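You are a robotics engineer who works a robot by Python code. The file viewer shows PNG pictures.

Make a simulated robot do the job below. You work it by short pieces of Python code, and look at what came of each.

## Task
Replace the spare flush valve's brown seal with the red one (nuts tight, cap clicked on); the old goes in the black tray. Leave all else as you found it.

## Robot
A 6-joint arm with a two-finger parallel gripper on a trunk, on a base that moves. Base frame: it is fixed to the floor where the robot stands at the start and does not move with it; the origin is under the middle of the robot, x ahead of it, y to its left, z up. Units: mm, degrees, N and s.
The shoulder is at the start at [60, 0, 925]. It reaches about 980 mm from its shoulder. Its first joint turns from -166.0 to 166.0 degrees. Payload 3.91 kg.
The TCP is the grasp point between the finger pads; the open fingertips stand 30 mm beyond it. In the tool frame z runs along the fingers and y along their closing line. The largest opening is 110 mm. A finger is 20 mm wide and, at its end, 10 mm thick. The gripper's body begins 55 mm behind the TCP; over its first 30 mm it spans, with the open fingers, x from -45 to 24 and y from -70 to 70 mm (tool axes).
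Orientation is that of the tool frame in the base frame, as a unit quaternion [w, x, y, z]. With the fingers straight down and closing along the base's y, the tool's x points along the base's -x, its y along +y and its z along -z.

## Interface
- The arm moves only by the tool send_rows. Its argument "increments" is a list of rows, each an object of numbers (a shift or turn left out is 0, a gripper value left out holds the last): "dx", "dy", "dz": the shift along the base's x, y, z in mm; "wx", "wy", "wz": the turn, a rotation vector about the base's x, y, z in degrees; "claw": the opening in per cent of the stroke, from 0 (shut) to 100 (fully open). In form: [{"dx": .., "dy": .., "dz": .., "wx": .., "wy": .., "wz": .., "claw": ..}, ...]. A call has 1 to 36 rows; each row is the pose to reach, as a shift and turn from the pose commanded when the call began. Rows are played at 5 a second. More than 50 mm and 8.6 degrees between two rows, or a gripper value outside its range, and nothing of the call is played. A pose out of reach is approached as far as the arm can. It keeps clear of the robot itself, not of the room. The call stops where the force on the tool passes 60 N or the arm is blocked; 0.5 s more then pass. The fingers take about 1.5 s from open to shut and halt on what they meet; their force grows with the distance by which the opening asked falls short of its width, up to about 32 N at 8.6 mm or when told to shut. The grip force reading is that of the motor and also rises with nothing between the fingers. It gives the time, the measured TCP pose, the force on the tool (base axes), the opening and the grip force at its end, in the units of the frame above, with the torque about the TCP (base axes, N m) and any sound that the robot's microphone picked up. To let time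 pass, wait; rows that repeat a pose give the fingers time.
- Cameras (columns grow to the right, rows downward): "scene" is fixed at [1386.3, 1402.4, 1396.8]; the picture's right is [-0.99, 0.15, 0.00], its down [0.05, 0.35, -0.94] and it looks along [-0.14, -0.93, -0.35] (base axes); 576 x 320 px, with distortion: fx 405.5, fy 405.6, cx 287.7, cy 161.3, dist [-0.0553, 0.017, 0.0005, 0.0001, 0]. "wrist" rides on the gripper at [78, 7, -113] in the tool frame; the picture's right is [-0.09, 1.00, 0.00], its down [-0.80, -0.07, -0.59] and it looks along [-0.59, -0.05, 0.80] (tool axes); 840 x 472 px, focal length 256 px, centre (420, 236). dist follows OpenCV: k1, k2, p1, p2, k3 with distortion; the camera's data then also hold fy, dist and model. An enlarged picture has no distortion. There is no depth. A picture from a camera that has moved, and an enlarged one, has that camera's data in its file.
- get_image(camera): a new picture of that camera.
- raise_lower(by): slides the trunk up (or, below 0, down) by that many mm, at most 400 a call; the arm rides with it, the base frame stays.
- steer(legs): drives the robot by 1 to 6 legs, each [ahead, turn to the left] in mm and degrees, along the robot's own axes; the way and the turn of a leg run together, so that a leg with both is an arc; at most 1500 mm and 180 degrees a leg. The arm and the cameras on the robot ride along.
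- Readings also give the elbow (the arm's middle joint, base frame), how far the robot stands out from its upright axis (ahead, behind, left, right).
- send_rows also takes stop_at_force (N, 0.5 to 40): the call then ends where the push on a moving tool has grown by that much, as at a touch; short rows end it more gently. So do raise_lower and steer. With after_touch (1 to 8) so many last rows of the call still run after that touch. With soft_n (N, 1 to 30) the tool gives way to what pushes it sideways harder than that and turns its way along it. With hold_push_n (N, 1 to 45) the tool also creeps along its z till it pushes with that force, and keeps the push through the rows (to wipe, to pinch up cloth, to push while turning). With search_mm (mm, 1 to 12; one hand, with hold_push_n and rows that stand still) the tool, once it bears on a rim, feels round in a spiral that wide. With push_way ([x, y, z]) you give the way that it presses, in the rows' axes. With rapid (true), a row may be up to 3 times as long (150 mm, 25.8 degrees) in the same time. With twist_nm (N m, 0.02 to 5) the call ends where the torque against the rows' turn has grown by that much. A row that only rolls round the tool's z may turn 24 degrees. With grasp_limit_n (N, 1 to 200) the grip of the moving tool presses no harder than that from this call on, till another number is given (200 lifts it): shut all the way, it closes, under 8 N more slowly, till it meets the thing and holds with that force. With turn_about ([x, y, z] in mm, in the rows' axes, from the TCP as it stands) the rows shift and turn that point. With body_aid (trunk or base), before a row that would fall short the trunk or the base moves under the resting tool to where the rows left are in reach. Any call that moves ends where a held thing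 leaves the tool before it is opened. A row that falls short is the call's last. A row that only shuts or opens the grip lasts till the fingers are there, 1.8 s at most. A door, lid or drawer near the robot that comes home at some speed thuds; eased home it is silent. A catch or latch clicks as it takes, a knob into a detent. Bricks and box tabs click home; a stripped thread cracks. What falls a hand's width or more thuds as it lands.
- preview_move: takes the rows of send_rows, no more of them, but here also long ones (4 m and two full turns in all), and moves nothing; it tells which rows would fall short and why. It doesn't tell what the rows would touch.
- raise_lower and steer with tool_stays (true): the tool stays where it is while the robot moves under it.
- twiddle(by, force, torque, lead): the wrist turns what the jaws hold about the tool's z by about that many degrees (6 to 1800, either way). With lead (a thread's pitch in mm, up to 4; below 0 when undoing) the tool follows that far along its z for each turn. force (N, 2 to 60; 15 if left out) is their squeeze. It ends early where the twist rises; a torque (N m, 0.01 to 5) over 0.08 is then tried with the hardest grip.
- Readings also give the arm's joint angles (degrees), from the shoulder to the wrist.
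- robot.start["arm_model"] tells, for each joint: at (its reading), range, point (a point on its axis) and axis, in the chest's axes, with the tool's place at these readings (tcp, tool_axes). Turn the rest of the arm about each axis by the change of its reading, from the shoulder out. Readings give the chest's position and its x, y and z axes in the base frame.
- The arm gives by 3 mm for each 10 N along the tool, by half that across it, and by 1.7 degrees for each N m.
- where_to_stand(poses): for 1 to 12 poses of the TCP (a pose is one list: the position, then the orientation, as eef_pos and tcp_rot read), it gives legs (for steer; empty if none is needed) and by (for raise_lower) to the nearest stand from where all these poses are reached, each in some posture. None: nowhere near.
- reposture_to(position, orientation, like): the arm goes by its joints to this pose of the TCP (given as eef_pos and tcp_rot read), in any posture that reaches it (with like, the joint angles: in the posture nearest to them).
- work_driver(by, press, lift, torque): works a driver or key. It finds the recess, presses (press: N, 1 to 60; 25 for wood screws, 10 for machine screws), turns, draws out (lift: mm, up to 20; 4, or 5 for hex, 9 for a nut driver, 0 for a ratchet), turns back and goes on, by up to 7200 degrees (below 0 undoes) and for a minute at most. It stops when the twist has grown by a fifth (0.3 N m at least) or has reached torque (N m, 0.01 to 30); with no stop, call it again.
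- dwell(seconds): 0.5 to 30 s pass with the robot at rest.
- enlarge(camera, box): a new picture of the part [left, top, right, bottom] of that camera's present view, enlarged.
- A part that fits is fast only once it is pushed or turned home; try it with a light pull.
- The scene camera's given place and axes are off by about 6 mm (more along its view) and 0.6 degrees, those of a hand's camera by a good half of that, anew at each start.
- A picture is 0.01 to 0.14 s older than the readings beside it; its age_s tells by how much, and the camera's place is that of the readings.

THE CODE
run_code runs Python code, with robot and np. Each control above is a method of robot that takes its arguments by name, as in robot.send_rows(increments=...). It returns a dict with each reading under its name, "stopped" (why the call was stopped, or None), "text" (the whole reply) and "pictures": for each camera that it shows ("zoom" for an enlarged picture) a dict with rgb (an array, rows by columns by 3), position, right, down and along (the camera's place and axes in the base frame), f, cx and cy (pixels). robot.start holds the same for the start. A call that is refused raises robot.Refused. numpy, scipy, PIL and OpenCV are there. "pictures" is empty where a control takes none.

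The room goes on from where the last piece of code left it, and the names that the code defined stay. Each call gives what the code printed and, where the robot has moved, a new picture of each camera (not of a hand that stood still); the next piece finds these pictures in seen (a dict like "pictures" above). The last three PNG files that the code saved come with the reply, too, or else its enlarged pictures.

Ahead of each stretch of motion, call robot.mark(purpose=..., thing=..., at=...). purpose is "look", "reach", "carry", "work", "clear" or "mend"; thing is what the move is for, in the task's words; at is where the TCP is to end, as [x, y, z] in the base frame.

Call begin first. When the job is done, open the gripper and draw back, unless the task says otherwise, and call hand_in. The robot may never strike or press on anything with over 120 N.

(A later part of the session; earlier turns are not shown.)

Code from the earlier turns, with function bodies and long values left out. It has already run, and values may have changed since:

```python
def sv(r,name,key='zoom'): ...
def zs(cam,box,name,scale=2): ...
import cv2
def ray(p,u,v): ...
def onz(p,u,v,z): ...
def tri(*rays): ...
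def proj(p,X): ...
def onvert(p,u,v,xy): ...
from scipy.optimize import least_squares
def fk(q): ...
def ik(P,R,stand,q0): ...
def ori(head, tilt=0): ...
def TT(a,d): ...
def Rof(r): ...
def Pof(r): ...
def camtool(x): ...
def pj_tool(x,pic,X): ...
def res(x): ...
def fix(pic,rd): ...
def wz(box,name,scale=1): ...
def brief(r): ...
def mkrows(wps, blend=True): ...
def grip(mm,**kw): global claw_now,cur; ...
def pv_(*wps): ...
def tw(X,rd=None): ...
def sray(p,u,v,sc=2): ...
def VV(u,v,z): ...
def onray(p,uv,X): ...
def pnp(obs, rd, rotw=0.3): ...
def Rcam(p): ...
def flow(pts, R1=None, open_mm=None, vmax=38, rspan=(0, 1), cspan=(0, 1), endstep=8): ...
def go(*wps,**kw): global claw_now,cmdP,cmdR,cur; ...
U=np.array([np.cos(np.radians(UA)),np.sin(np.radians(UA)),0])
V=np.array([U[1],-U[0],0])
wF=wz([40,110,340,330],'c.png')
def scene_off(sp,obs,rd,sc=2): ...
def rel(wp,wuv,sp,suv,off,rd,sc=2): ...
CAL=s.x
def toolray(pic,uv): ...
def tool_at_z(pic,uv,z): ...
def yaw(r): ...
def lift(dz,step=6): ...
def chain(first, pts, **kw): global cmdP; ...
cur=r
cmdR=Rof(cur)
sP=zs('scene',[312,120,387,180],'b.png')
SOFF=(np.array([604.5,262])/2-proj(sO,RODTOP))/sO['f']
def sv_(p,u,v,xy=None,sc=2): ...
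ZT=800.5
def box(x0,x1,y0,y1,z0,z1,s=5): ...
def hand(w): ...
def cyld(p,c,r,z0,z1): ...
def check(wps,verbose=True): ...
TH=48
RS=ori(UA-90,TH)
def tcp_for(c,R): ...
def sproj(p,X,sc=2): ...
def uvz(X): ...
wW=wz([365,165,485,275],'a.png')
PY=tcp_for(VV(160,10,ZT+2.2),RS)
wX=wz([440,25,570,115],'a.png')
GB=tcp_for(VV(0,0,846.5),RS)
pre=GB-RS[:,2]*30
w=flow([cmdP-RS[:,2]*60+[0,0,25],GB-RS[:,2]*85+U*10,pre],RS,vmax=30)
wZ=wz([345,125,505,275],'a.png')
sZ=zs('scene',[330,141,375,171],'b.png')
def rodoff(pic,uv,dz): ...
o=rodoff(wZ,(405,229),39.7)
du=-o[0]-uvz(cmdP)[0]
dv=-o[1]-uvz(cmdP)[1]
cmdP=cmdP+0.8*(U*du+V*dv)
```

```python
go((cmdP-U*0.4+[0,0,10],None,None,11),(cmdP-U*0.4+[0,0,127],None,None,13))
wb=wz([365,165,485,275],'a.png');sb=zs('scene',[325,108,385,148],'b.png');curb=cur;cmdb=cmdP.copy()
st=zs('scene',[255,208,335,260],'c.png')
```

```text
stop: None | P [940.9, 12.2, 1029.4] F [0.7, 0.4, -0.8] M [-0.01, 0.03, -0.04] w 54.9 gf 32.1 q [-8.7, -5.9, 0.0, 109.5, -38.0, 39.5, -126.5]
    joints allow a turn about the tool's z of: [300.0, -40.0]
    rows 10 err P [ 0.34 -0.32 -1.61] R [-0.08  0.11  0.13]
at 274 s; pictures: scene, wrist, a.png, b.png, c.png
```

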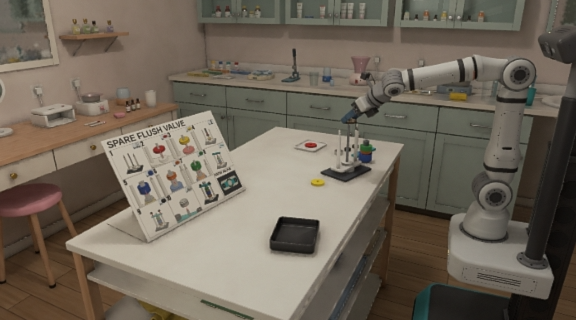

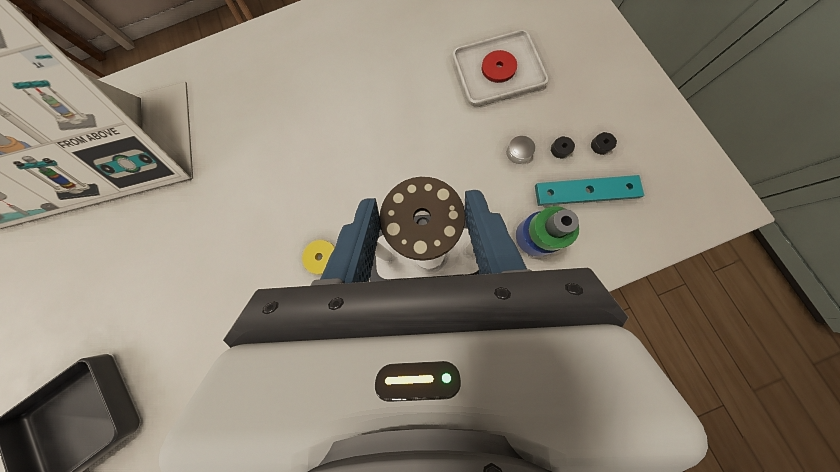

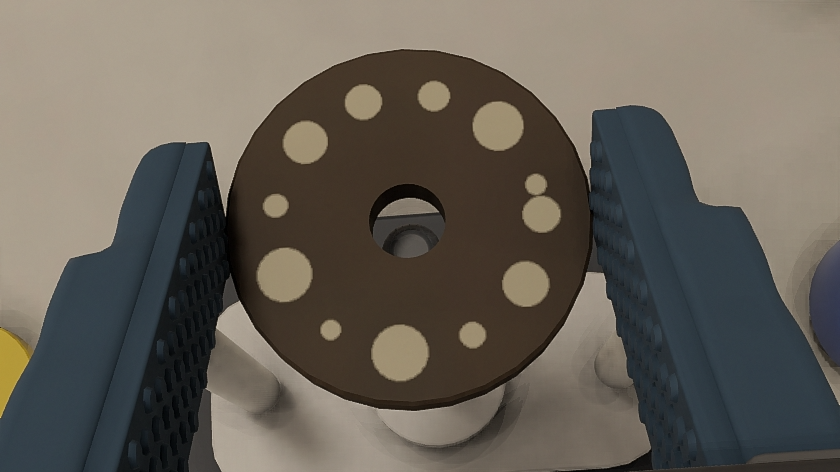

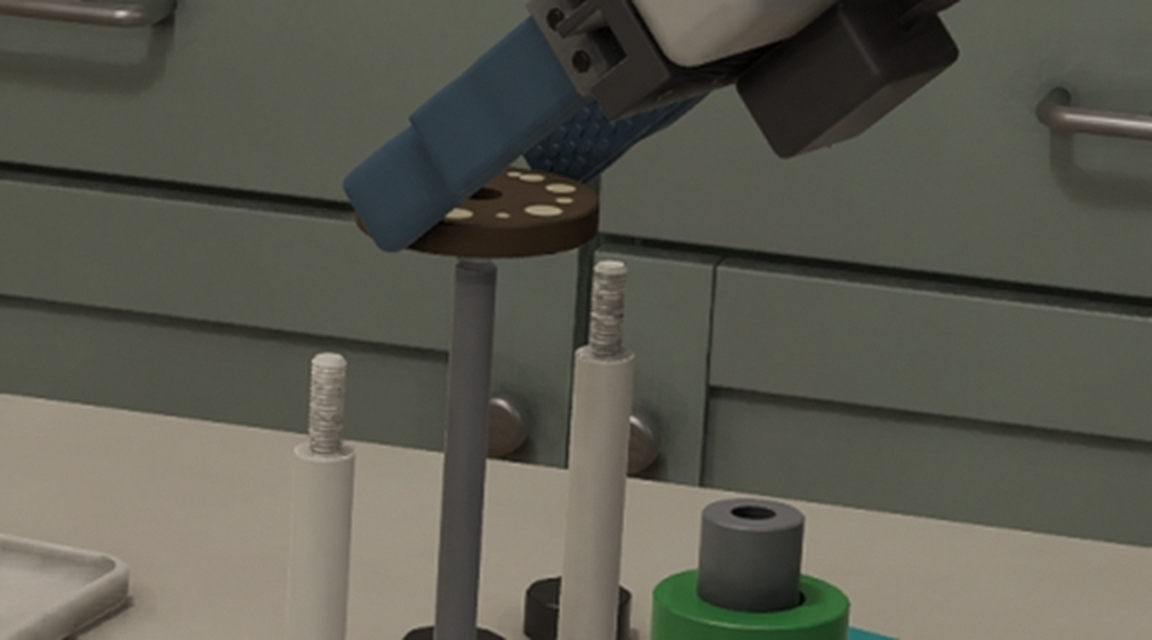

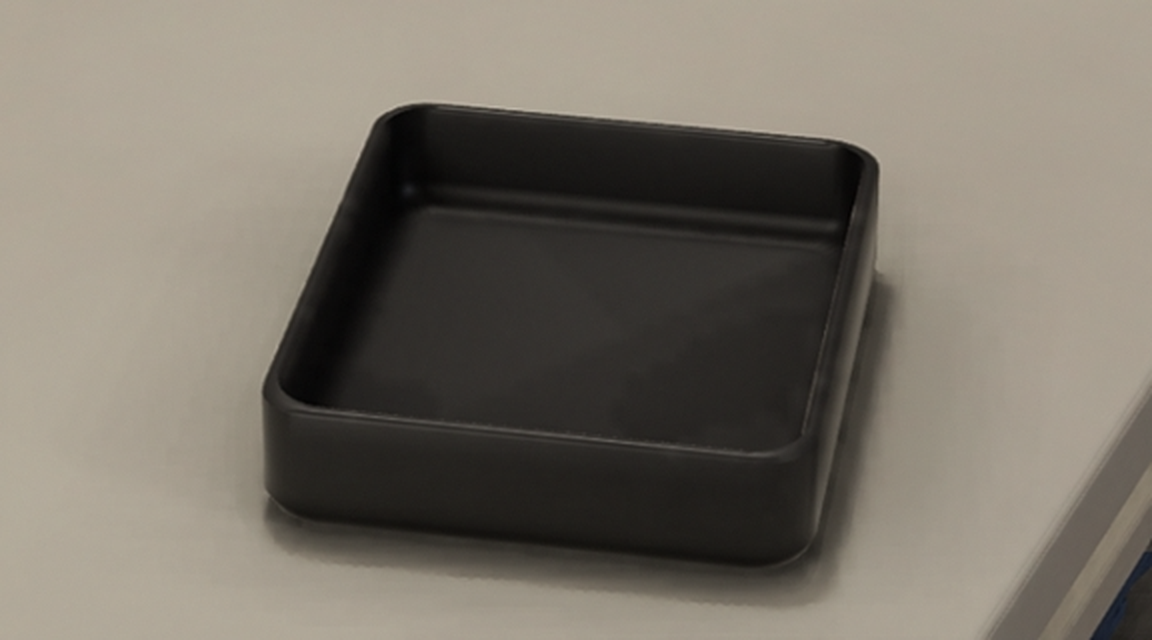

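```python
def sonz(p,u,v,z,sc=2): return onz(p,u/sc-SOFF[0]*p['f'],v/sc-SOFF[1]*p['f'],z)
cs=np.array([sonz(st,*uv,831.5) for uv in [(385,98),(885,147),(812,465),(255,408)]]);print(cs,cs.mean(0))
print('bottom',sonz(st,760,567,ZT),sonz(st,330,523,ZT))
Wb=fix(seen['wrist'],cur)
print('wrist rim',onz(Wb,84,355,831.5),onz(Wb,117,432,831.5),onz(Wb,112,354,ZT))
for i in range(4):
    d=cs[(i+1)%4]-cs[i];print(np.linalg.norm(d),np.degrees(np.arctan2(d[1],d[0])))
```

```text
[[1257.92  365.67  831.5 ]
 [1145.76  406.33  831.5 ]
 [1190.42  535.8   831.5 ]
 [1302.45  497.    831.5 ]] [1224.14  451.2   831.5 ]
bottom [1198.66  525.09  800.5 ] [1286.63  495.27  800.5 ]
wrist rim [1258.15  365.23  831.5 ] [1150.55  398.7   831.5 ] [1254.59  369.86  800.5 ]
119.29664397883079 160.07494430877648
136.96359077495813 70.96960871416272
118.55729036244503 -19.10394210695842
138.67601529529512 -108.73088487722997
at 274 s; pictures: none, as the robot has not moved
```

```python
RK=ori(-19.5,TH)
PK=tcp_for([1224,451,ZT+3],RK);print(PK)
w=flow([cmdP+U*90+[0,0,10],np.r_[PK[:2]-[15,40],1020],np.r_[PK[:2],930],PK+[0,0,12]],RK,rspan=(0.12,0.8));check(w);pv_(*w)
robot.mark(purpose='carry',thing='brown seal',at=PK.round().tolist())
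go(*w)
go((PK+[0,0,-7],None,None,2.5),stop_at_force=3)
wc=wz([300,120,550,290],'a.png');sc_=zs('scene',[255,195,345,260],'b.png')
```

```text
[1209.29  456.21  831.01]
0 [  15.  -16. 1033.] [ -11.   -5.  108.  -39.   41. -124.] 0.0 rod 12.5
1 [  44.  -20. 1034.] [ -15.   -3.  106.  -41.   44. -120.] 0.0 rod 12.2
2 [  79.  -27. 1036.] [ -19.   -0.  103.  -43.   47. -116.] 0.0 postL 23.6
3 [ 114.  -37. 1036.] [ -23.    1.  101.  -43.   48. -116.] 0.0 postL 33.0
4 [ 149.  -49. 1035.] [ -27.    3.   99.  -44.   49. -115.] 0.0 postL 62.8
5 [ 183.  -62. 1035.] [ -30.    5.   97.  -44.   49. -114.] 0.0 postL 97.3
6 [ 216.  -76. 1033.] [ -33.    7.   95.  -44.   50. -114.] 0.0 postL 133.0
7 [ 249.  -91. 1032.] [ -36.    9.   92.  -44.   50. -114.] 0.0 postL 169.2
8 [ 282. -106. 1030.] [ -39.   12.   89.  -44.   51. -114.] 0.0 table 201.6
9 [ 315. -122. 1027.] [ -42.   14.   86.  -43.   51. -115.] 0.0 table 198.8
10 [ 348. -137. 1023.] [ -44.   17.   83.  -43.   51. -115.] 0.0 table 195.0
11 [ 380. -152. 1018.] [ -47.   20.   80.  -42.   51. -116.] 0.0 table 189.5
12 [ 412. -168. 1010.] [ -49.   23.   76.  -42.   51. -117.] 0.0 table 181.6
13 [ 443. -183.  997.] [ -51.   26.   73.  -42.   50. -118.] 0.0 table 168.9
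14 [ 465. -195.  972.] [ -52.   29.   73.  -42.   47. -117.] 0.0 table 144.3
15 [ 475. -201.  938.] [ -53.   31.   75.  -45.   45. -113.] 0.0 table 109.8
16 [ 480. -204.  903.] [ -53.   33.   78.  -49.   42. -108.] 0.0 table 74.9
17 [ 482. -205.  875.] [ -53.   34.   80.  -52.   40. -104.] 0.0 table 46.8
18 [ 482. -206.  855.] [ -53.   35.   81.  -54.   39. -100.] 0.0 table 26.8
19 [ 482. -206.  843.] [-53.  36.  82. -56.  38. -98.] 0.0 table 15.0
20 every row is in reach
stop: None | P [1209.8, 456.5, 842.8] F [-0.5, -0.4, -0.6] M [-0.01, 0.01, 0.0] w 54.9 gf 32.2 q [-53.1, 36.0, 0.0, 81.5, -56.0, 37.9, -98.5]
    joints allow a turn about the tool's z of: [270.0, -70.0]
    rows 20 err P [ 0.51  0.29 -0.21] R [-0.14  0.15 -0.23]
stop: stopped in row 6: the force on the tool changed by as much as was asked; the commanded pose now lies on the row's line, as far along as the tool got | P [1208.9, 456.2, 833.6] F [0.5, -0.2, 0.5] M [-0.05, -0.01, 0.0] w 54.9 gf 32.2 q [-53.2, 36.3, 0.0, 82.4, -57.4, 37.3, -96.8]
    joints allow a turn about the tool's z of: [270.0, -70.0]
    stopped in row 6: the force on the tool changed by as much as was asked; the commanded pose now lies on the row's line, as far along as the tool got
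    rows 8 err P [-0.39 -0.01  9.59] R [-0.21  0.   -0.13]
at 280 s; pictures: scene, wrist, a.png, b.png
```

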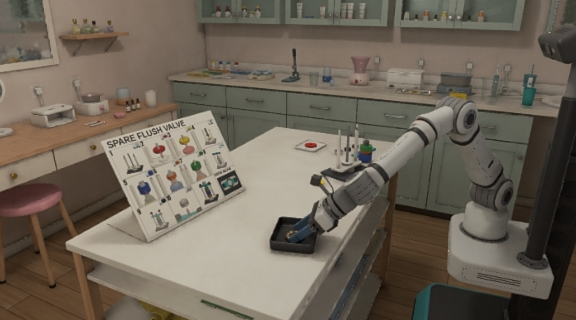

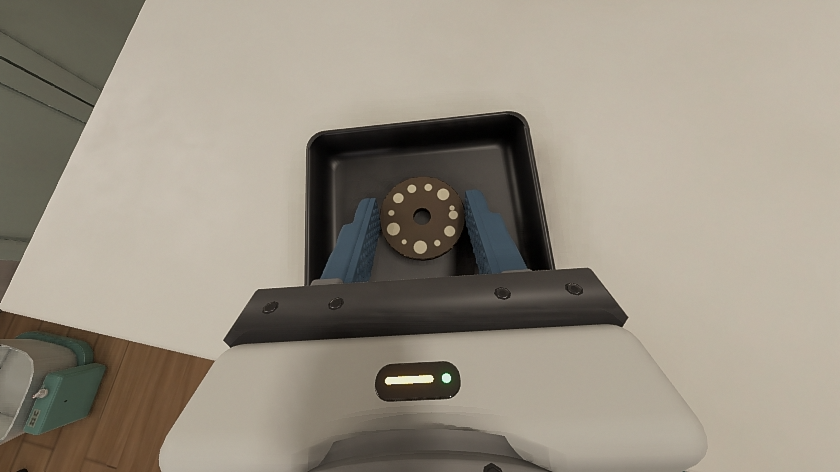

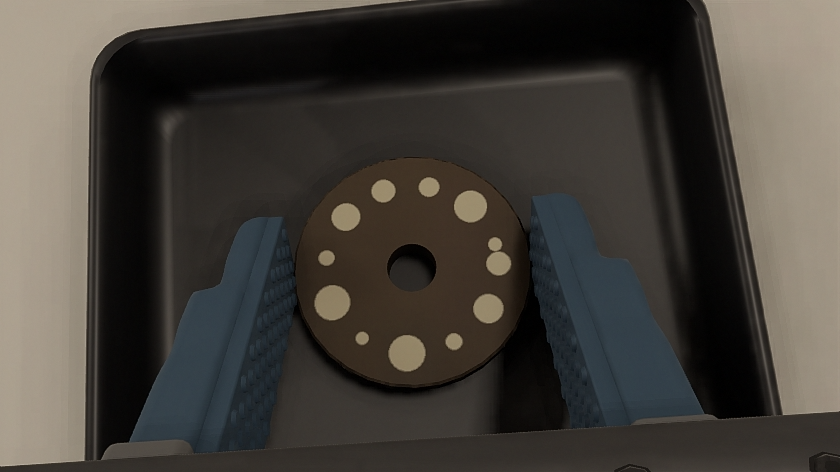

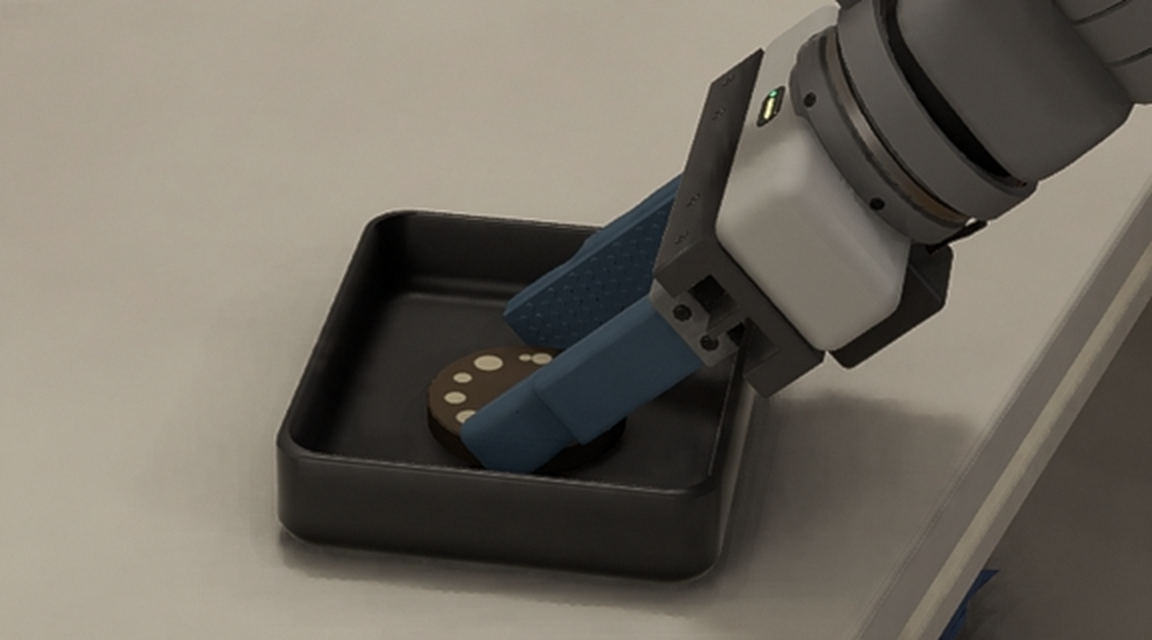

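```python
cmdP[2]=833.3
X,e=tri(ray(wX,392,218),ray(wF,435.5,310));print(X,e,uvz(X))
X2,e=tri(ray(wX,392,218),ray(sP,163/2-SOFF[0]*sP['f'],260/2-SOFF[1]*sP['f']));print(X2,e,uvz(X2))
print(uvz(onz(wX,392,218,812.5)))
cs=np.array([onz(wX,*uv,811) for uv in [(140,138),(528,32),(655,312),(236,428)]]);print([uvz(c) for c in cs])
for i in range(4):
    d=cs[(i+1)%4]-cs[i];print(np.linalg.norm(d),np.degrees(np.arctan2(d[1],d[0])))
RED=onz(wX,392,218,812.5)
for hd in (-58,-62,-66):
    RR=ori(hd,TH);GR=tcp_for([RED[0],RED[1],805.5],RR);pre=GR-RR[:,2]*12+[0,0,22]
    w=chain([lift(45,23)],[np.r_[cmdP[:2]+[-20,-30],1060],VV(40,40,1105),np.r_[pre[:2]-RR[:2,2]*30,1040],pre],R1=RR,open_mm=68,rspan=(0.05,0.85),vmax=45)
    print(hd);check(w+[(GR,RR,68)]) if hd==-62 else print(ik(GR,RR,(454.6,292.7,-29.57,814.9),[20,35,80,-20,25,-150]))
```

```text
[1026.89 -320.92  812.24] [2.1021155039829287, 2.10211550398283] [-133.79  301.95  812.24]
[1026.4  -320.53  814.63] [0.9242888081022838, 0.9242888081023387] [-133.94  301.35  814.63]
[-134.53  304.59  812.5 ]
[array([-59.94, 345.86, 811.  ]), array([-185.97,  370.81,  811.  ]), array([-208.55,  263.13,  811.  ]), array([-79.88, 236.85, 811.  ])]
128.47674118798713 -131.50030762510244
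110.02911696318384 139.14286551784198
131.32033831772725 48.842780106208494
110.82016707956363 -42.33073550803274
-58
(array([  16.21,   37.7 ,   79.97,  -31.61,   17.47, -141.33]), np.float64(4.890229869696117e-10))
-62
0 [ 482. -206.  878.] [ -53.   34.   79.  -52.   40. -104.] 0.0 table 50.3
1 [ 479. -204.  894.] [ -53.   33.   79.  -50.   41. -106.] 0.0 table 66.3
2 [ 471. -201.  923.] [ -52.   31.   78.  -47.   43. -110.] 0.0 table 94.5
3 [ 454. -193.  960.] [ -52.   28.   76.  -45.   47. -113.] 0.0 table 131.9
4 [ 431. -181.  995.] [ -50.   25.   75.  -43.   50. -116.] 0.0 table 166.7
5 [ 402. -165. 1024.] [ -48.   22.   76.  -41.   52. -118.] 0.0 table 195.5
6 [ 369. -147. 1046.] [ -46.   19.   77.  -40.   54. -120.] 0.0 table 217.9
7 [ 333. -128. 1062.] [ -43.   15.   79.  -39.   54. -121.] 0.0 table 234.2
8 [ 296. -107. 1073.] [ -39.   12.   82.  -39.   54. -123.] 0.0 postL 227.9
9 [ 259.  -85. 1081.] [ -36.   10.   84.  -38.   53. -125.] 0.0 postL 198.5
10 [ 221.  -64. 1085.] [ -31.    7.   86.  -37.   52. -127.] 0.0 postL 163.9
11 [ 184.  -41. 1088.] [ -27.    6.   88.  -35.   51. -129.] 0.0 postL 128.1
12 [ 147.  -17. 1090.] [ -22.    5.   89.  -34.   49. -132.] 0.0 postL 99.9
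13 [ 111.    8. 1092.] [ -17.    4.   89.  -32.   48. -135.] 0.0 postL 86.2
14 [  76.   34. 1091.] [ -12.    4.   89.  -30.   47. -138.] 0.0 postL 90.6
15 [  42.   61. 1090.] [  -7.    6.   88.  -28.   45. -142.] 0.0 rod 98.1
16 [   9.   91. 1086.] [  -2.    7.   86.  -26.   44. -144.] 0.0 rod 95.4
17 [ -21.  122. 1080.] [   2.   10.   83.  -24.   43. -147.] 0.0 rod 99.4
18 [ -48.  155. 1071.] [   5.   14.   80.  -23.   43. -149.] 0.0 rod 113.5
19 [ -72.  188. 1055.] [   8.   18.   77.  -23.   41. -149.] 0.0 rod 127.9
20 [ -93.  217. 1030.] [  11.   22.   75.  -23.   40. -148.] 0.0 postR 126.5
21 [-110.  241.  997.] [  12.   26.   74.  -25.   37. -146.] 0.0 postR 110.9
22 [-121.  258.  959.] [  14.   29.   75.  -26.   33. -145.] 0.0 postR 86.4
23 [-126.  269.  924.] [  14.   31.   76.  -29.   29. -142.] 0.0 postR 65.6
24 [-129.  275.  895.] [  15.   33.   78.  -31.   26. -139.] 0.0 postR 49.9
25 [-130.  279.  875.] [  15.   35.   79.  -34.   24. -137.] 0.0 postR 40.2
26 [-131.  280.  863.] [  15.   35.   79.  -35.   23. -135.] 0.0 table 35.0
27 [-132.  289.  833.] [  15.   38.   79.  -39.   20. -131.] 0.0 table 5.0
-66
(array([  14.15,   38.69,   78.18,  -44.54,   23.68, -122.64]), np.float64(2.79406813430483e-13))
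at 280 s; pictures: none, as the robot has not moved
```

```python
RR=ori(-60,TH);GR=tcp_for([1027.3,-321.7,805.5],RR);pre=GR-RR[:,2]*10+[0,0,18]
robot.mark(purpose='clear',thing='brown seal',at=(cmdP+[0,0,45]).round().tolist())
grip(67)
w=chain([lift(40,20)],[np.r_[cmdP[:2]+[-15,-25],1020],VV(50,50,1075),np.r_[pre[:2]-RR[:2,2]*25,1010],pre],R1=RR,rspan=(0.05,0.85),vmax=45)
check(w)
robot.mark(purpose='reach',thing='red seal',at=GR.round().tolist())
go(*w)
wd=wz([365,150,485,275],'a.png');sd=zs('scene',[288,125,348,165],'b.png');curd=cur
```

```text
stop: None | P [1208.8, 456.1, 833.0] F [0.1, -0.4, 0.4] M [0.01, 0.02, -0.01] w 66.7 gf 0.1 q [-53.2, 36.2, 0.0, 82.6, -57.5, 37.3, -96.6]
    mean force: [-0.07, 0.1, 0.49]
    joints allow a turn about the tool's z of: [270.0, -70.0]
0 [ 482. -206.  873.] [ -53.   34.   80.  -52.   40. -103.] 0.0 table 45.3
1 [ 479. -204.  889.] [ -53.   33.   79.  -51.   41. -106.] 0.0 table 61.2
2 [ 469. -199.  917.] [ -52.   31.   78.  -48.   42. -109.] 0.0 table 88.8
3 [ 449. -189.  952.] [ -51.   28.   78.  -45.   45. -112.] 0.0 table 123.7
4 [ 422. -173.  982.] [ -49.   24.   79.  -44.   48. -115.] 0.0 table 153.7
5 [ 390. -154. 1005.] [ -47.   21.   80.  -43.   49. -116.] 0.0 table 176.7
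6 [ 355. -134. 1022.] [ -44.   17.   82.  -42.   49. -118.] 0.0 table 193.7
7 [ 319. -112. 1034.] [ -41.   14.   85.  -41.   49. -120.] 0.0 table 206.0
8 [ 282.  -90. 1043.] [ -37.   12.   87.  -40.   48. -121.] 0.0 postL 193.6
9 [ 245.  -68. 1049.] [ -33.    9.   89.  -39.   48. -123.] 0.0 postL 154.7
10 [ 208.  -45. 1053.] [ -29.    7.   91.  -37.   46. -126.] 0.0 postL 117.0
11 [ 171.  -21. 1057.] [ -24.    6.   92.  -36.   45. -129.] 0.0 postL 83.4
12 [ 135.    4. 1059.] [ -19.    6.   92.  -34.   44. -132.] 0.0 postL 62.5
13 [ 100.   29. 1060.] [ -14.    6.   92.  -32.   43. -135.] 0.0 postL 65.0
14 [  65.   56. 1060.] [  -9.    6.   91.  -30.   41. -139.] 0.0 rod 72.4
15 [  32.   84. 1057.] [  -5.    8.   90.  -28.   40. -142.] 0.0 rod 66.6
16 [  -0.  114. 1053.] [  -0.   10.   88.  -26.   39. -145.] 0.0 rod 72.0
17 [ -30.  145. 1046.] [   4.   13.   85.  -24.   38. -147.] 0.0 rod 86.6
18 [ -57.  177. 1034.] [   7.   17.   81.  -23.   38. -148.] 0.0 rod 102.8
19 [ -82.  208. 1015.] [  10.   21.   79.  -23.   36. -148.] 0.0 postR 108.4
20 [-103.  234.  987.] [  12.   25.   77.  -25.   34. -147.] 0.0 postR 101.8
21 [-118.  255.  952.] [  14.   28.   77.  -25.   30. -147.] 0.0 postR 81.2
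22 [-126.  268.  918.] [  15.   31.   78.  -26.   27. -145.] 0.0 postR 63.6
23 [-129.  275.  890.] [  15.   33.   79.  -29.   24. -143.] 0.0 postR 49.2
24 [-131.  278.  870.] [  15.   34.   80.  -31.   22. -140.] 0.0 postR 40.3
25 [-131.  280.  858.] [  15.   35.   80.  -33.   21. -139.] 0.0 table 29.7
stop: None | P [1019.2, -302.8, 858.3] F [0.0, -0.2, 0.0] M [0.02, 0.0, -0.01] w 66.7 gf 0.0 q [15.4, 35.6, 0.0, 79.4, -32.1, 21.0, -139.6]
    joints allow a turn about the tool's z of: [310.0, -30.0]
    rows 27 err P [ 3.42 -1.05  0.6 ] R [0.18 0.09 0.14]
at 286 s; pictures: scene, wrist, a.png, b.png
```

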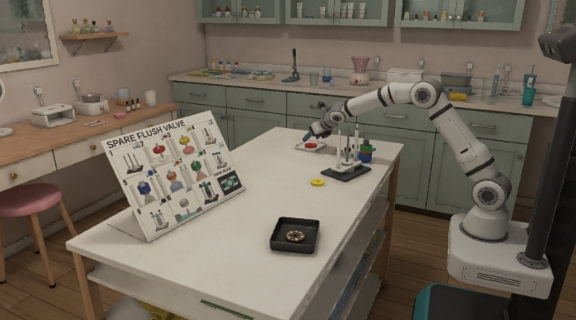

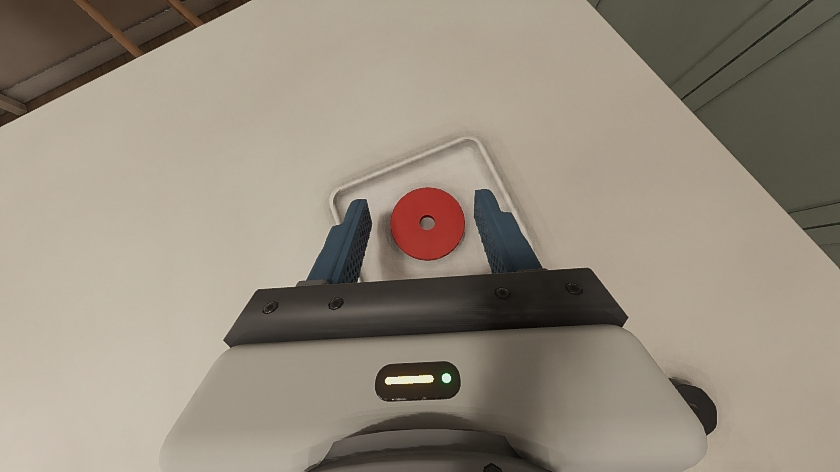

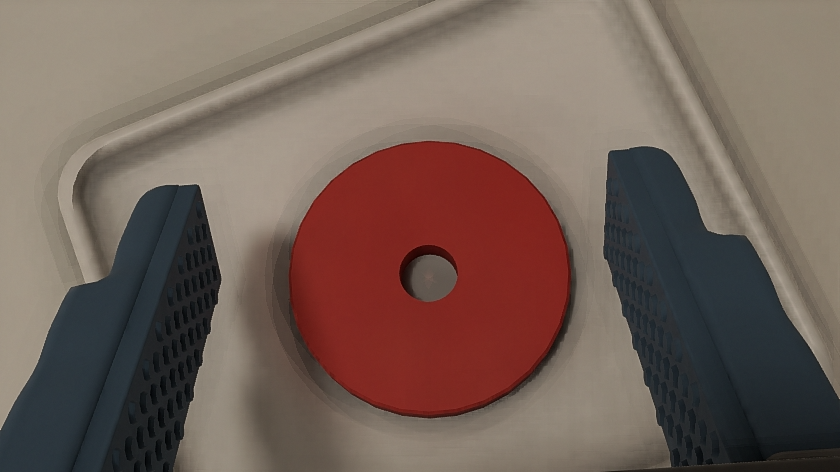

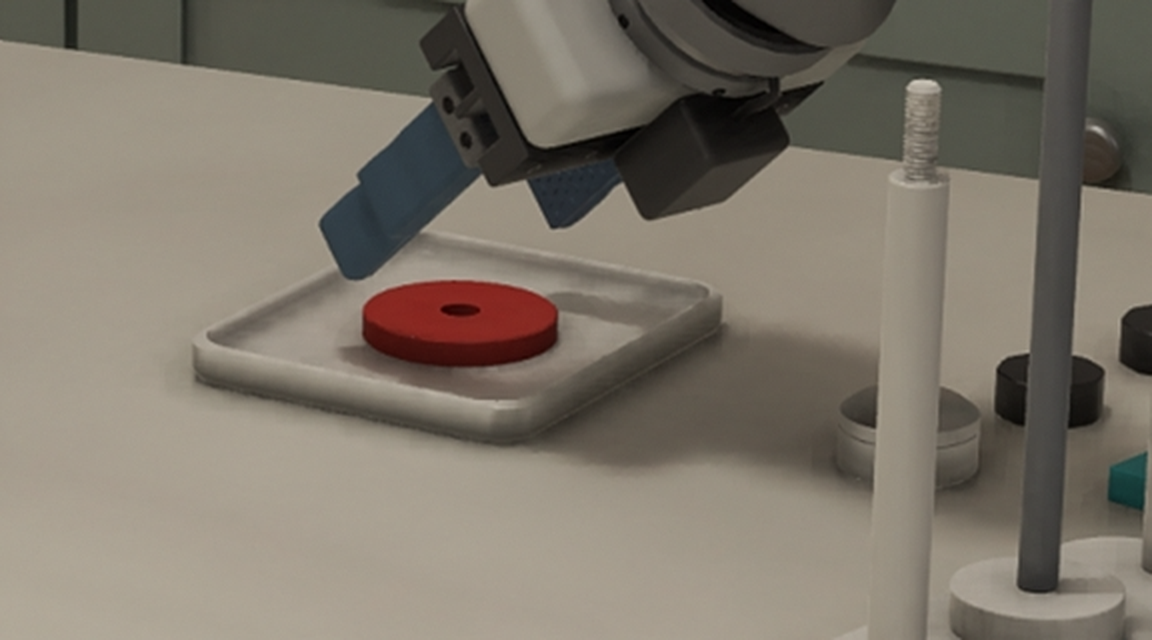

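```python
def plane_pts(pic,uv,dz,Rr):
    t,Rc=camtool(CAL);uv=np.array(uv,float)
    d=(Rr@Rc@np.stack([(uv[:,0]-pic['cx'])/pic['f'],(uv[:,1]-pic['cy'])/pic['f'],np.ones(len(uv))])).T;o=Rr@t
    return o+d*((-dz-o[2])/d[:,2])[:,None]
def circ(p):
    s=least_squares(lambda x:np.hypot(p[:,0]-x[0],p[:,1]-x[1])-x[2],[*p[:,:2].mean(0),20],loss='soft_l1',f_scale=0.1);return s.x,np.median(np.abs(s.fun))
def outline(mask,seed):
    n,l=cv2.connectedComponents(mask.astype(np.uint8));m=(l==l[seed[1],seed[0]]).astype(np.uint8)
    c=max(cv2.findContours(m,cv2.RETR_EXTERNAL,cv2.CHAIN_APPROX_NONE)[0],key=len)[:,0,:];return c+0.5
def hv(Rr):
    f=Rr[:,2].copy();f[2]=0;f/=np.linalg.norm(f);return np.array([-f[1],f[0],0]),f
def disc(pic,mask,seed,dzs,cut=60):
    c=outline(mask,seed);c=c[c[:,1]<c[:,1].mean()+cut];Rr=Rof(pic['rd']);l,f=hv(Rr)
    for dz in dzs:
        x,e=circ(plane_pts(pic,c,dz,Rr));print('dz',dz,'left',round(x[:2]@l[:2],2),'fwd',round(x[:2]@f[:2],2),'dia',round(2*x[2],2),round(e,3))
im=wd['rgb'].astype(float);disc(wd,(im[...,0]>1.8*im[...,1]),(430,190),[44,46,48])
im=cv2.GaussianBlur(wb['rgb'],(3,3),0).astype(float);disc(wb,(im[...,0]>1.33*im[...,2])&(im[...,0]<110),(400,140),[19,20,21])
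im=wW['rgb'].astype(float);disc(wW,(im[...,0]>1.8*im[...,2]),(400,140),[18,19,20])
# scene: fingertip corners against the seal's top
for n,uv,c in [('near',(352,281),(-10,-42,30)),('far',(555,229),(-10,34,30))]: print(n,uv,sproj(sd,cmdP+cmdR@np.array(c)))
print(sproj(sd,[1027.3,-321.7,812.5]),(460,310),sd['f'])
```

```text
dz 44 left -2.71 fwd 18.22 dia 55.04 0.054
dz 46 left -2.67 fwd 18.75 dia 55.64 0.055
dz 48 left -2.63 fwd 19.27 dia 56.24 0.055
dz 19 left -0.15 fwd 16.16 dia 54.82 0.06
dz 20 left -0.12 fwd 16.45 dia 55.17 0.061
dz 21 left -0.08 fwd 16.75 dia 55.51 0.061
dz 18 left -0.13 fwd 13.25 dia 49.3 0.103
dz 19 left -0.09 fwd 13.52 dia 49.62 0.103
dz 20 left -0.06 fwd 13.8 dia 49.93 0.104
near (352, 281) [359.93 289.74]
far (555, 229) [561.21 238.31]
[453.82 313.74] (460, 310) 3241.8
at 286 s; pictures: none, as the robot has not moved
```

```python
l,f=hv(cmdR)
tgt=cmdP+l*(-2.5)+f*2.6+[0,0,-23.8]
go((tgt+[0,0,7],None,None,10),(tgt,None,None,4),stop_at_force=4)
we=wz([365,165,485,275],'a.png');se=zs('scene',[288,125,348,165],'b.png')
im=we['rgb'].astype(float);disc(we,(im[...,0]>1.8*im[...,1]),(410,140),[19,20,21,22])
```

```text
stop: None | P [1015.2, -306.9, 832.8] F [-0.3, 0.7, -0.8] M [0.0, -0.01, -0.03] w 66.7 gf 0.1 q [15.8, 36.9, 0.0, 81.2, -36.3, 18.2, -135.4]
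    joints allow a turn about the tool's z of: [310.0, -40.0]
    rows 4 err P [ 0.28 -1.65 -1.1 ] R [0.18 0.09 0.14]
dz 19 left 1.5 fwd 17.1 dia 55.02 0.052
dz 20 left 1.55 fwd 17.39 dia 55.36 0.052
dz 21 left 1.6 fwd 17.69 dia 55.71 0.053
dz 22 left 1.65 fwd 17.99 dia 56.06 0.053
at 288 s; pictures: scene, wrist, a.png, b.png
```

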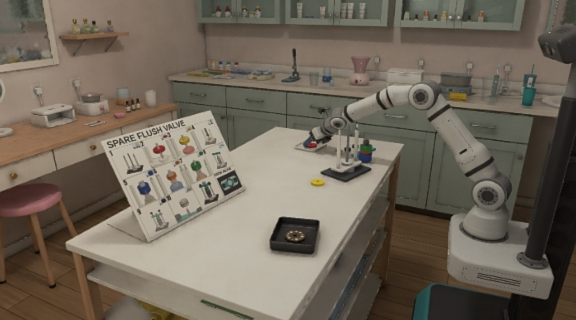

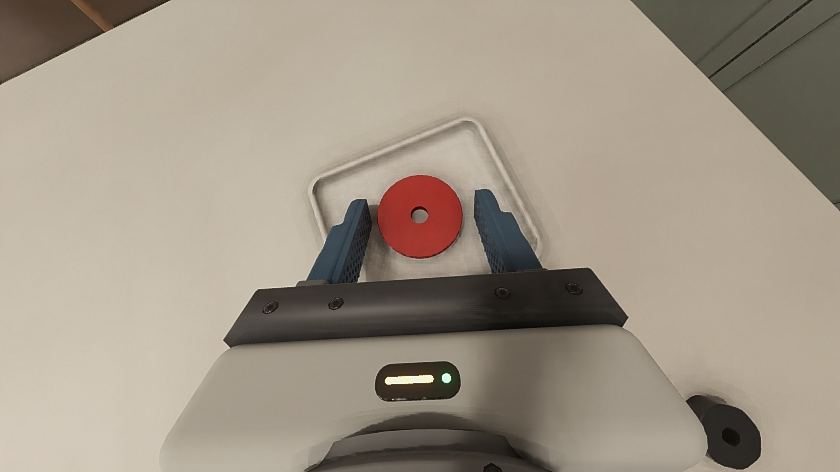

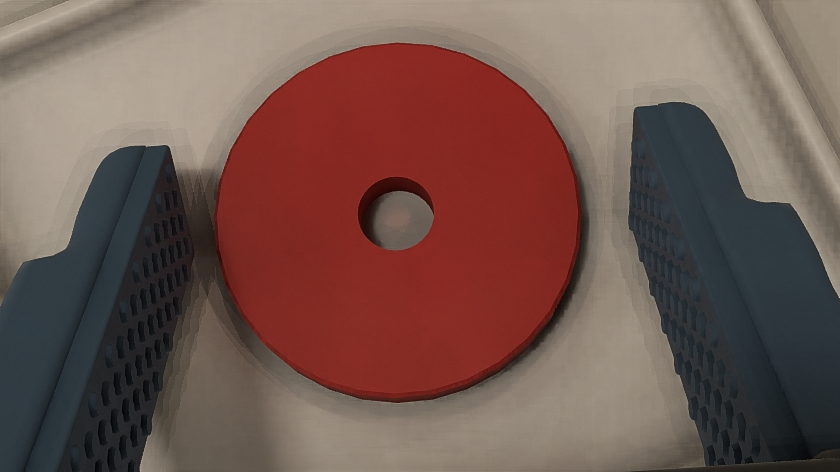

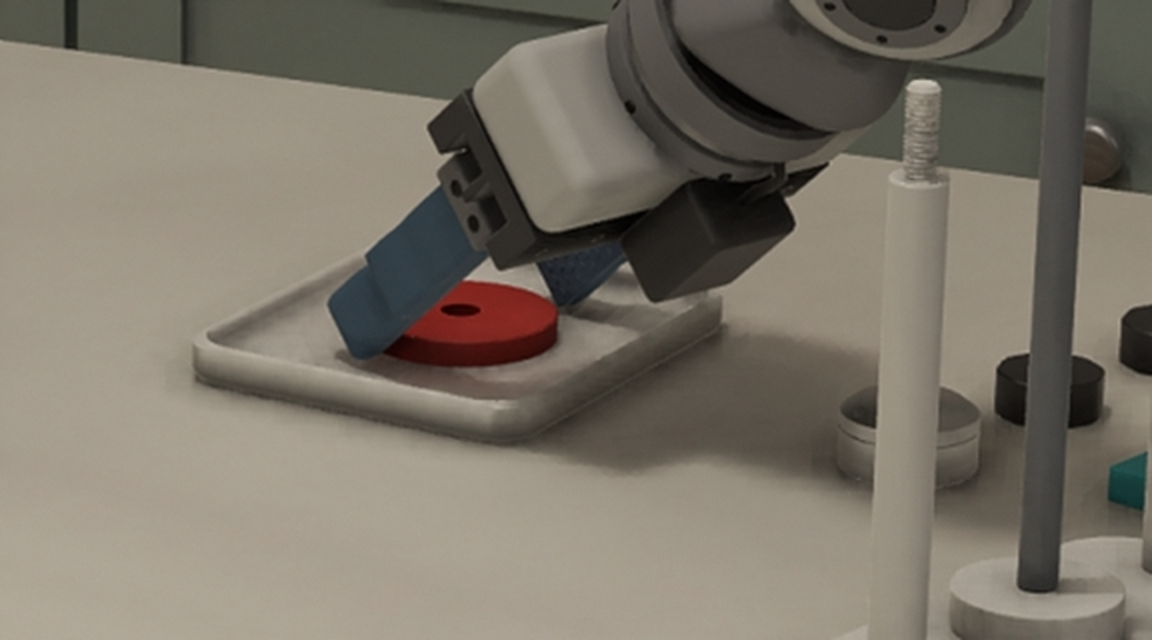

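```python
grip(0)
HR=VV(0,-17.1,1029.0)
robot.mark(purpose='carry',thing='red seal',at=GB.round().tolist())
w=chain([lift(20,10)],[np.r_[cmdP[:2],1040],VV(-5,10,1095),HR+[0,0,25],HR],R1=RS,rspan=(0.1,0.8),vmax=36,endstep=6);check(w)
go(*w)
wf=wz([365,165,485,275],'a.png');sf=zs('scene',[330,110,375,140],'b.png');wf2=wz([402,200,442,235],'c.png')
im=wf['rgb'].astype(float);disc(wf,(im[...,0]>1.8*im[...,1]),(410,140),[19,20])
```

```text
stop: None | P [1014.7, -305.7, 834.1] F [-0.4, 0.5, -0.7] M [0.03, 0.0, 0.02] w 53.2 gf 31.8 q [15.8, 36.8, 0.0, 81.3, -36.3, 18.2, -135.3]
    mean force: [0.02, 0.04, -0.09]
    joints allow a turn about the tool's z of: [310.0, -40.0]
0 [-134.  282.  854.] [  16.   36.   80.  -33.   20. -139.] 0.0 table 25.9
1 [-134.  282.  870.] [  16.   35.   79.  -30.   22. -142.] 0.0 table 41.6
2 [-133.  280.  898.] [  16.   33.   77.  -27.   25. -145.] 0.0 postR 56.6
3 [-130.  275.  931.] [  15.   32.   75.  -23.   28. -150.] 0.0 postR 75.7
4 [-126.  266.  964.] [  15.   29.   73.  -20.   32. -153.] 0.0 postR 96.0
5 [-120.  252.  994.] [  14.   27.   73.  -18.   35. -155.] 0.0 postR 114.6
6 [-110.  233. 1020.] [  13.   24.   73.  -18.   37. -156.] 0.0 postR 132.3
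7 [ -99.  209. 1042.] [  12.   20.   76.  -18.   39. -156.] 0.0 postR 131.9
8 [ -86.  181. 1057.] [  10.   16.   79.  -19.   40. -154.] 0.0 postR 126.1
9 [ -72.  152. 1066.] [   8.   12.   83.  -20.   40. -152.] 0.0 postR 112.8
10 [ -58.  122. 1072.] [   6.    9.   87.  -22.   41. -150.] 0.0 rod 96.3
11 [ -44.   91. 1077.] [   3.    5.   90.  -24.   41. -147.] 0.0 rod 87.9
12 [ -29.   61. 1081.] [  -0.    1.   94.  -26.   42. -144.] 0.0 rod 90.0
13 [ -16.   30. 1083.] [  -4.   -2.   97.  -29.   44. -140.] 0.0 rod 73.6
14 [  -3.   -0. 1078.] [  -7.   -5.  101.  -32.   45. -135.] 0.0 rod 60.0
15 [  -1.  -13. 1056.] [  -9.   -6.  105.  -35.   43. -130.] 0.0 rod 39.7
16 [  -0.  -17. 1039.] [  -9.   -6.  108.  -37.   41. -127.] 0.0 rod 27.3
17 [   0.  -17. 1029.] [  -9.   -6.  110.  -38.   40. -126.] 0.0 postR 19.4
stop: None | P [939.8, 13.0, 1028.7] F [-0.1, 0.1, 0.1] M [-0.02, -0.02, 0.01] w 53.2 gf 32.2 q [-9.0, -6.0, 0.0, 109.8, -38.4, 39.5, -125.6]
    joints allow a turn about the tool's z of: [290.0, -40.0]
    rows 19 err P [-0.17 -0.95 -0.3 ] R [ 0.08 -0.25  0.02]
dz 19 left -0.08 fwd 19.0 dia 54.73 0.072
dz 20 left -0.04 fwd 19.31 dia 55.07 0.073
at 293 s; pictures: scene, wrist, a.png, b.png, c.png
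```

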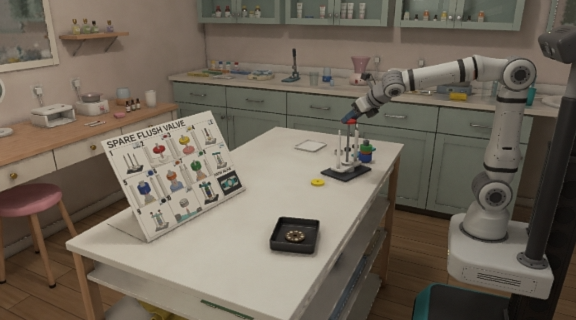

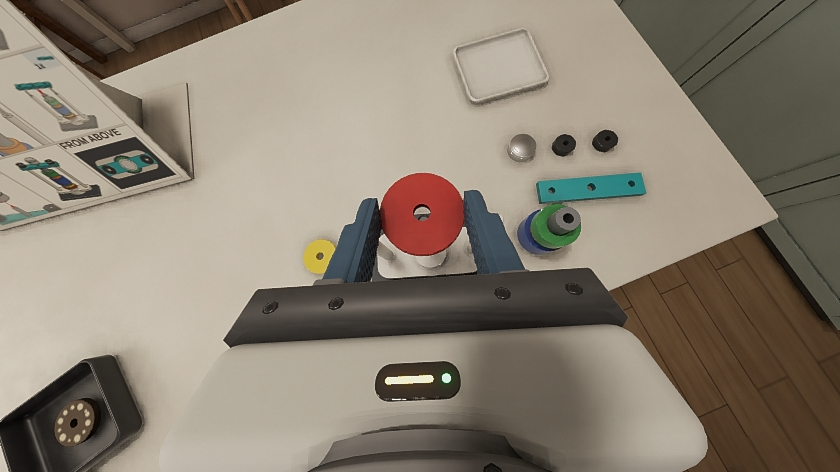

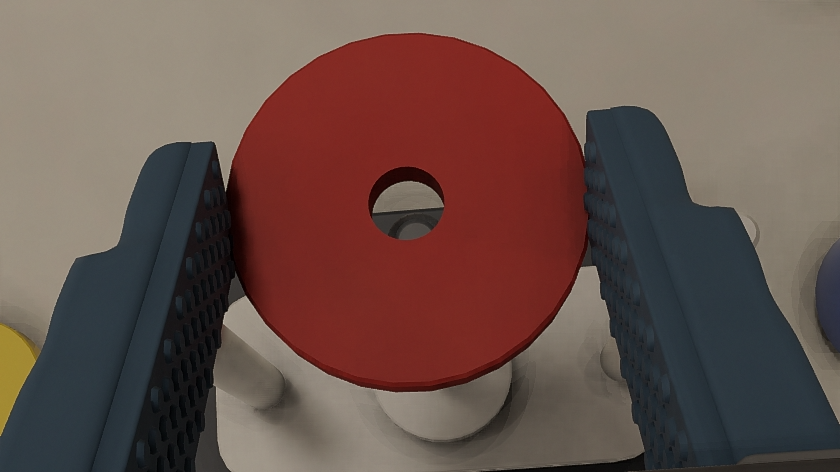

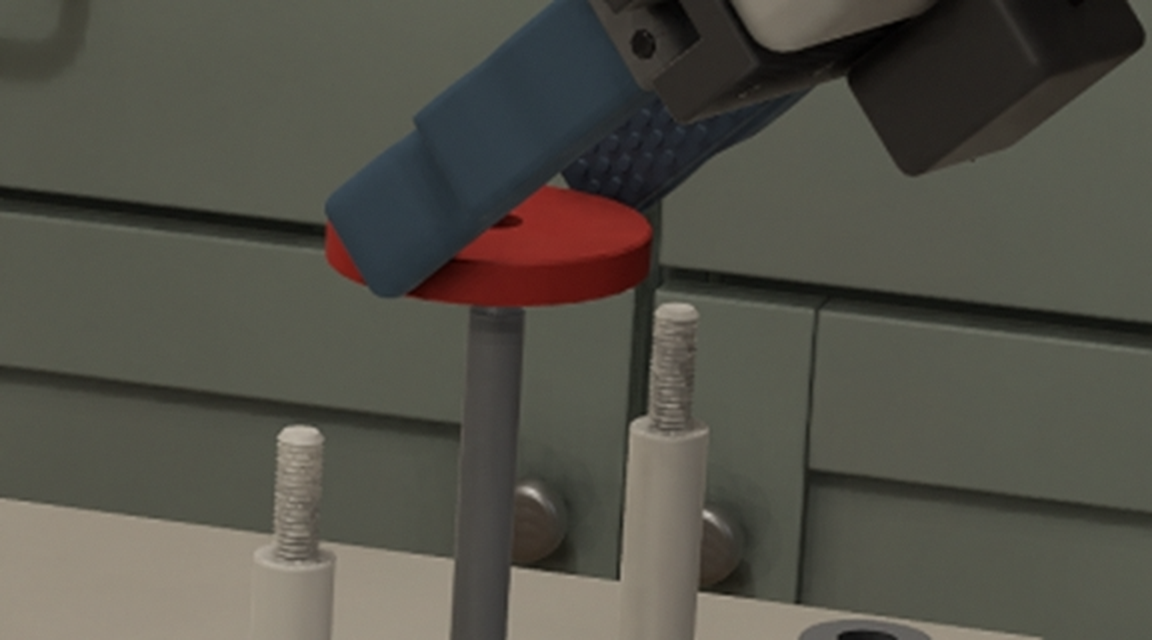

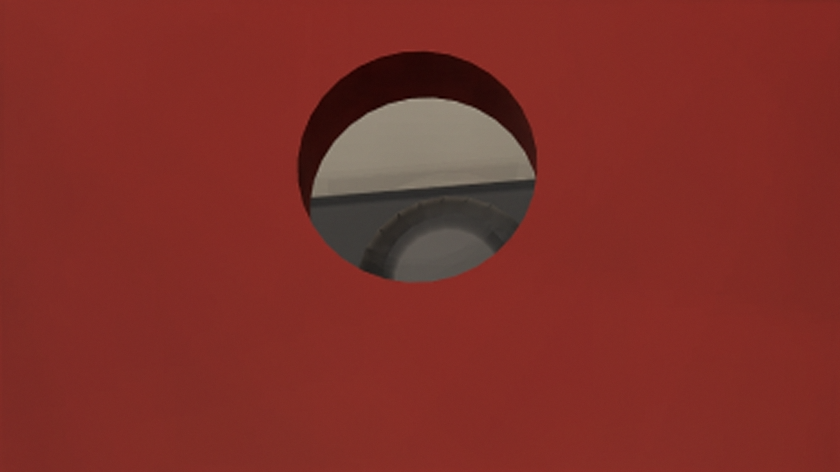

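```python
Rr=Rof(cur);l,f=hv(Rr)
def lf(pic,uv,dz): 
    Rr=Rof(pic['rd']);l,f=hv(Rr);X=plane_pts(pic,[uv],dz,Rr)[0];return np.array([X@l,X@f])
print('hole top',lf(wf2,(417.5,166.5),19.8),'hole bottom',lf(wf2,(423,208),27.8),'rod',lf(wf2,(448,283),35.2))
print('brown ref: hole',lf(wb,(407.5,220.5),19.5),'rod',lf(wb,(408.5,249),35.8))
wf3=wz([402,200,442,235],'c.png')
```

```text
hole top [-0.11 19.16] hole bottom [ 0.1  19.47] rod [-0.64 17.52]
brown ref: hole [-0.16 16.31] rod [ 0.57 16.23]
at 293 s; pictures: c.png
```

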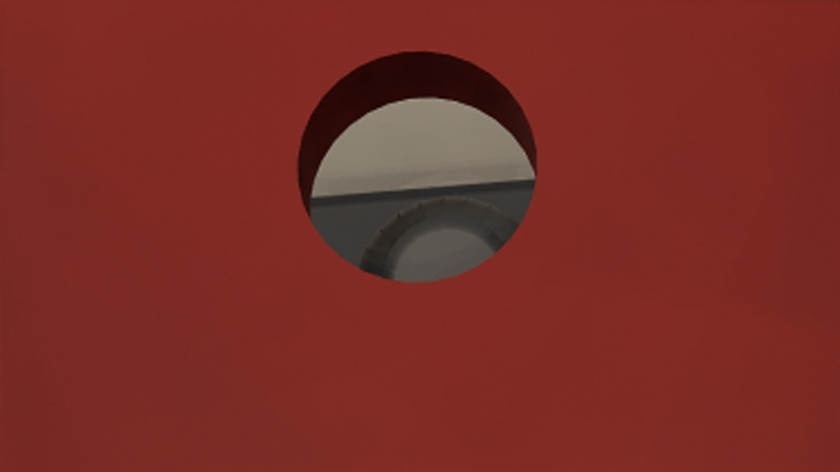

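```python
go((cmdP+l*(-0.5)+f*(-1.6)+[0,0,-5.5],None,None,3),stop_at_force=2)
wg=wz([402,200,442,235],'c.png');sg=zs('scene',[330,110,375,140],'b.png')
```

```text
stop: None | P [939.0, 13.8, 1021.6] F [0.3, -0.5, -0.6] M [0.03, -0.02, 0.0] w 53.2 gf 32.0 q [-9.0, -6.1, 0.0, 110.7, -39.0, 38.9, -124.9]
    joints allow a turn about the tool's z of: [290.0, -40.0]
    rows 2 err P [ 0.4  -1.11 -1.9 ] R [ 0.08 -0.25  0.02]
at 294 s; pictures: scene, wrist, c.png, b.png
```

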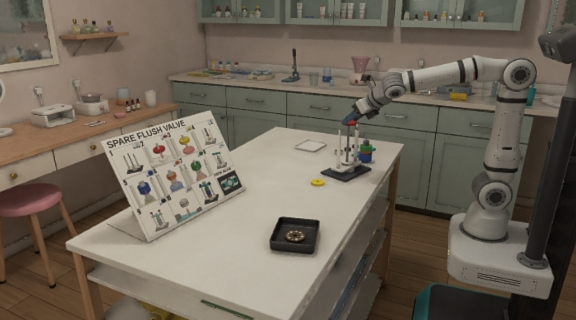

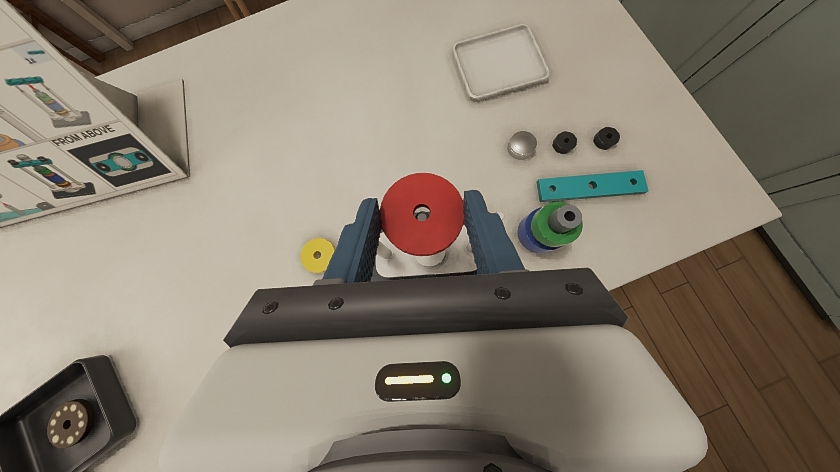

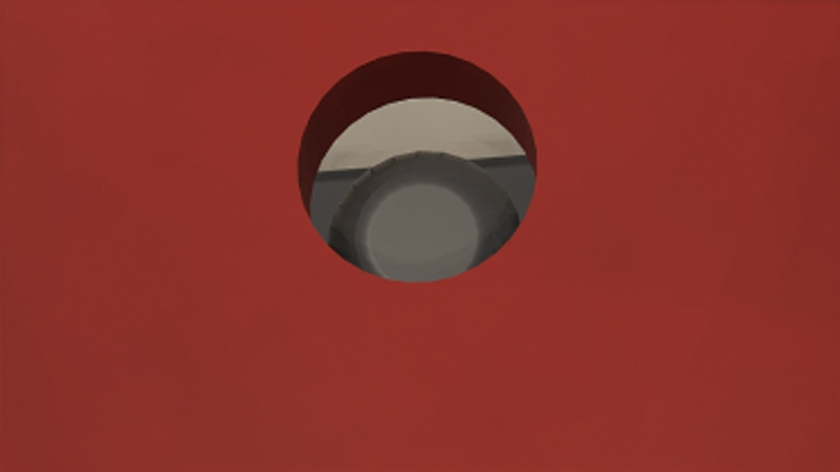

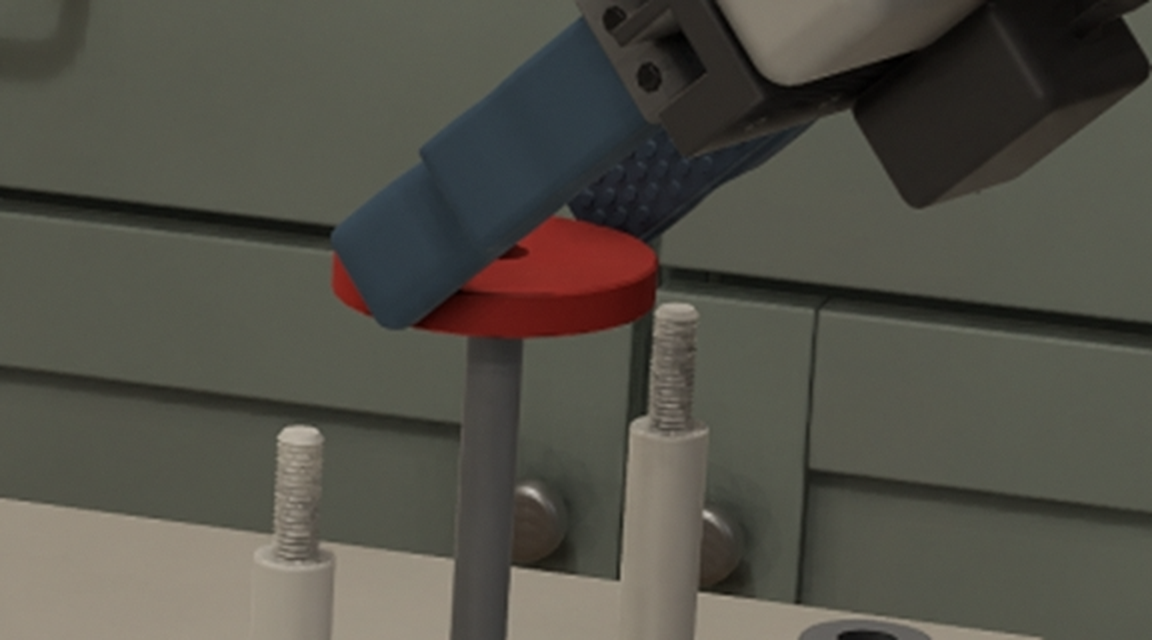

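```python
print(lf(wg,(423,236),29.5))
p0=cmdP+f*(-0.7)
go((p0+[0,0,-2],None,None,3),(p0+[0,0,-14],None,None,3),(p0+[0,0,-80],None,None,6),stop_at_force=4)
wh=wz([365,165,485,275],'a.png');sh=zs('scene',[325,125,385,165],'b.png')
```

```text
[ 0.26 18.51]
stop: None | P [937.6, 15.9, 943.6] F [0.3, -0.3, -0.5] M [-0.01, 0.0, 0.0] w 53.2 gf 32.0 q [-9.1, -3.2, 0.0, 120.6, -52.5, 30.0, -108.5]
    joints allow a turn about the tool's z of: [280.0, -60.0]
    rows 16 err P [-0.57  0.43  0.1 ] R [ 0.03 -0.11 -0.04]
at 298 s; pictures: scene, wrist, a.png, b.png
```

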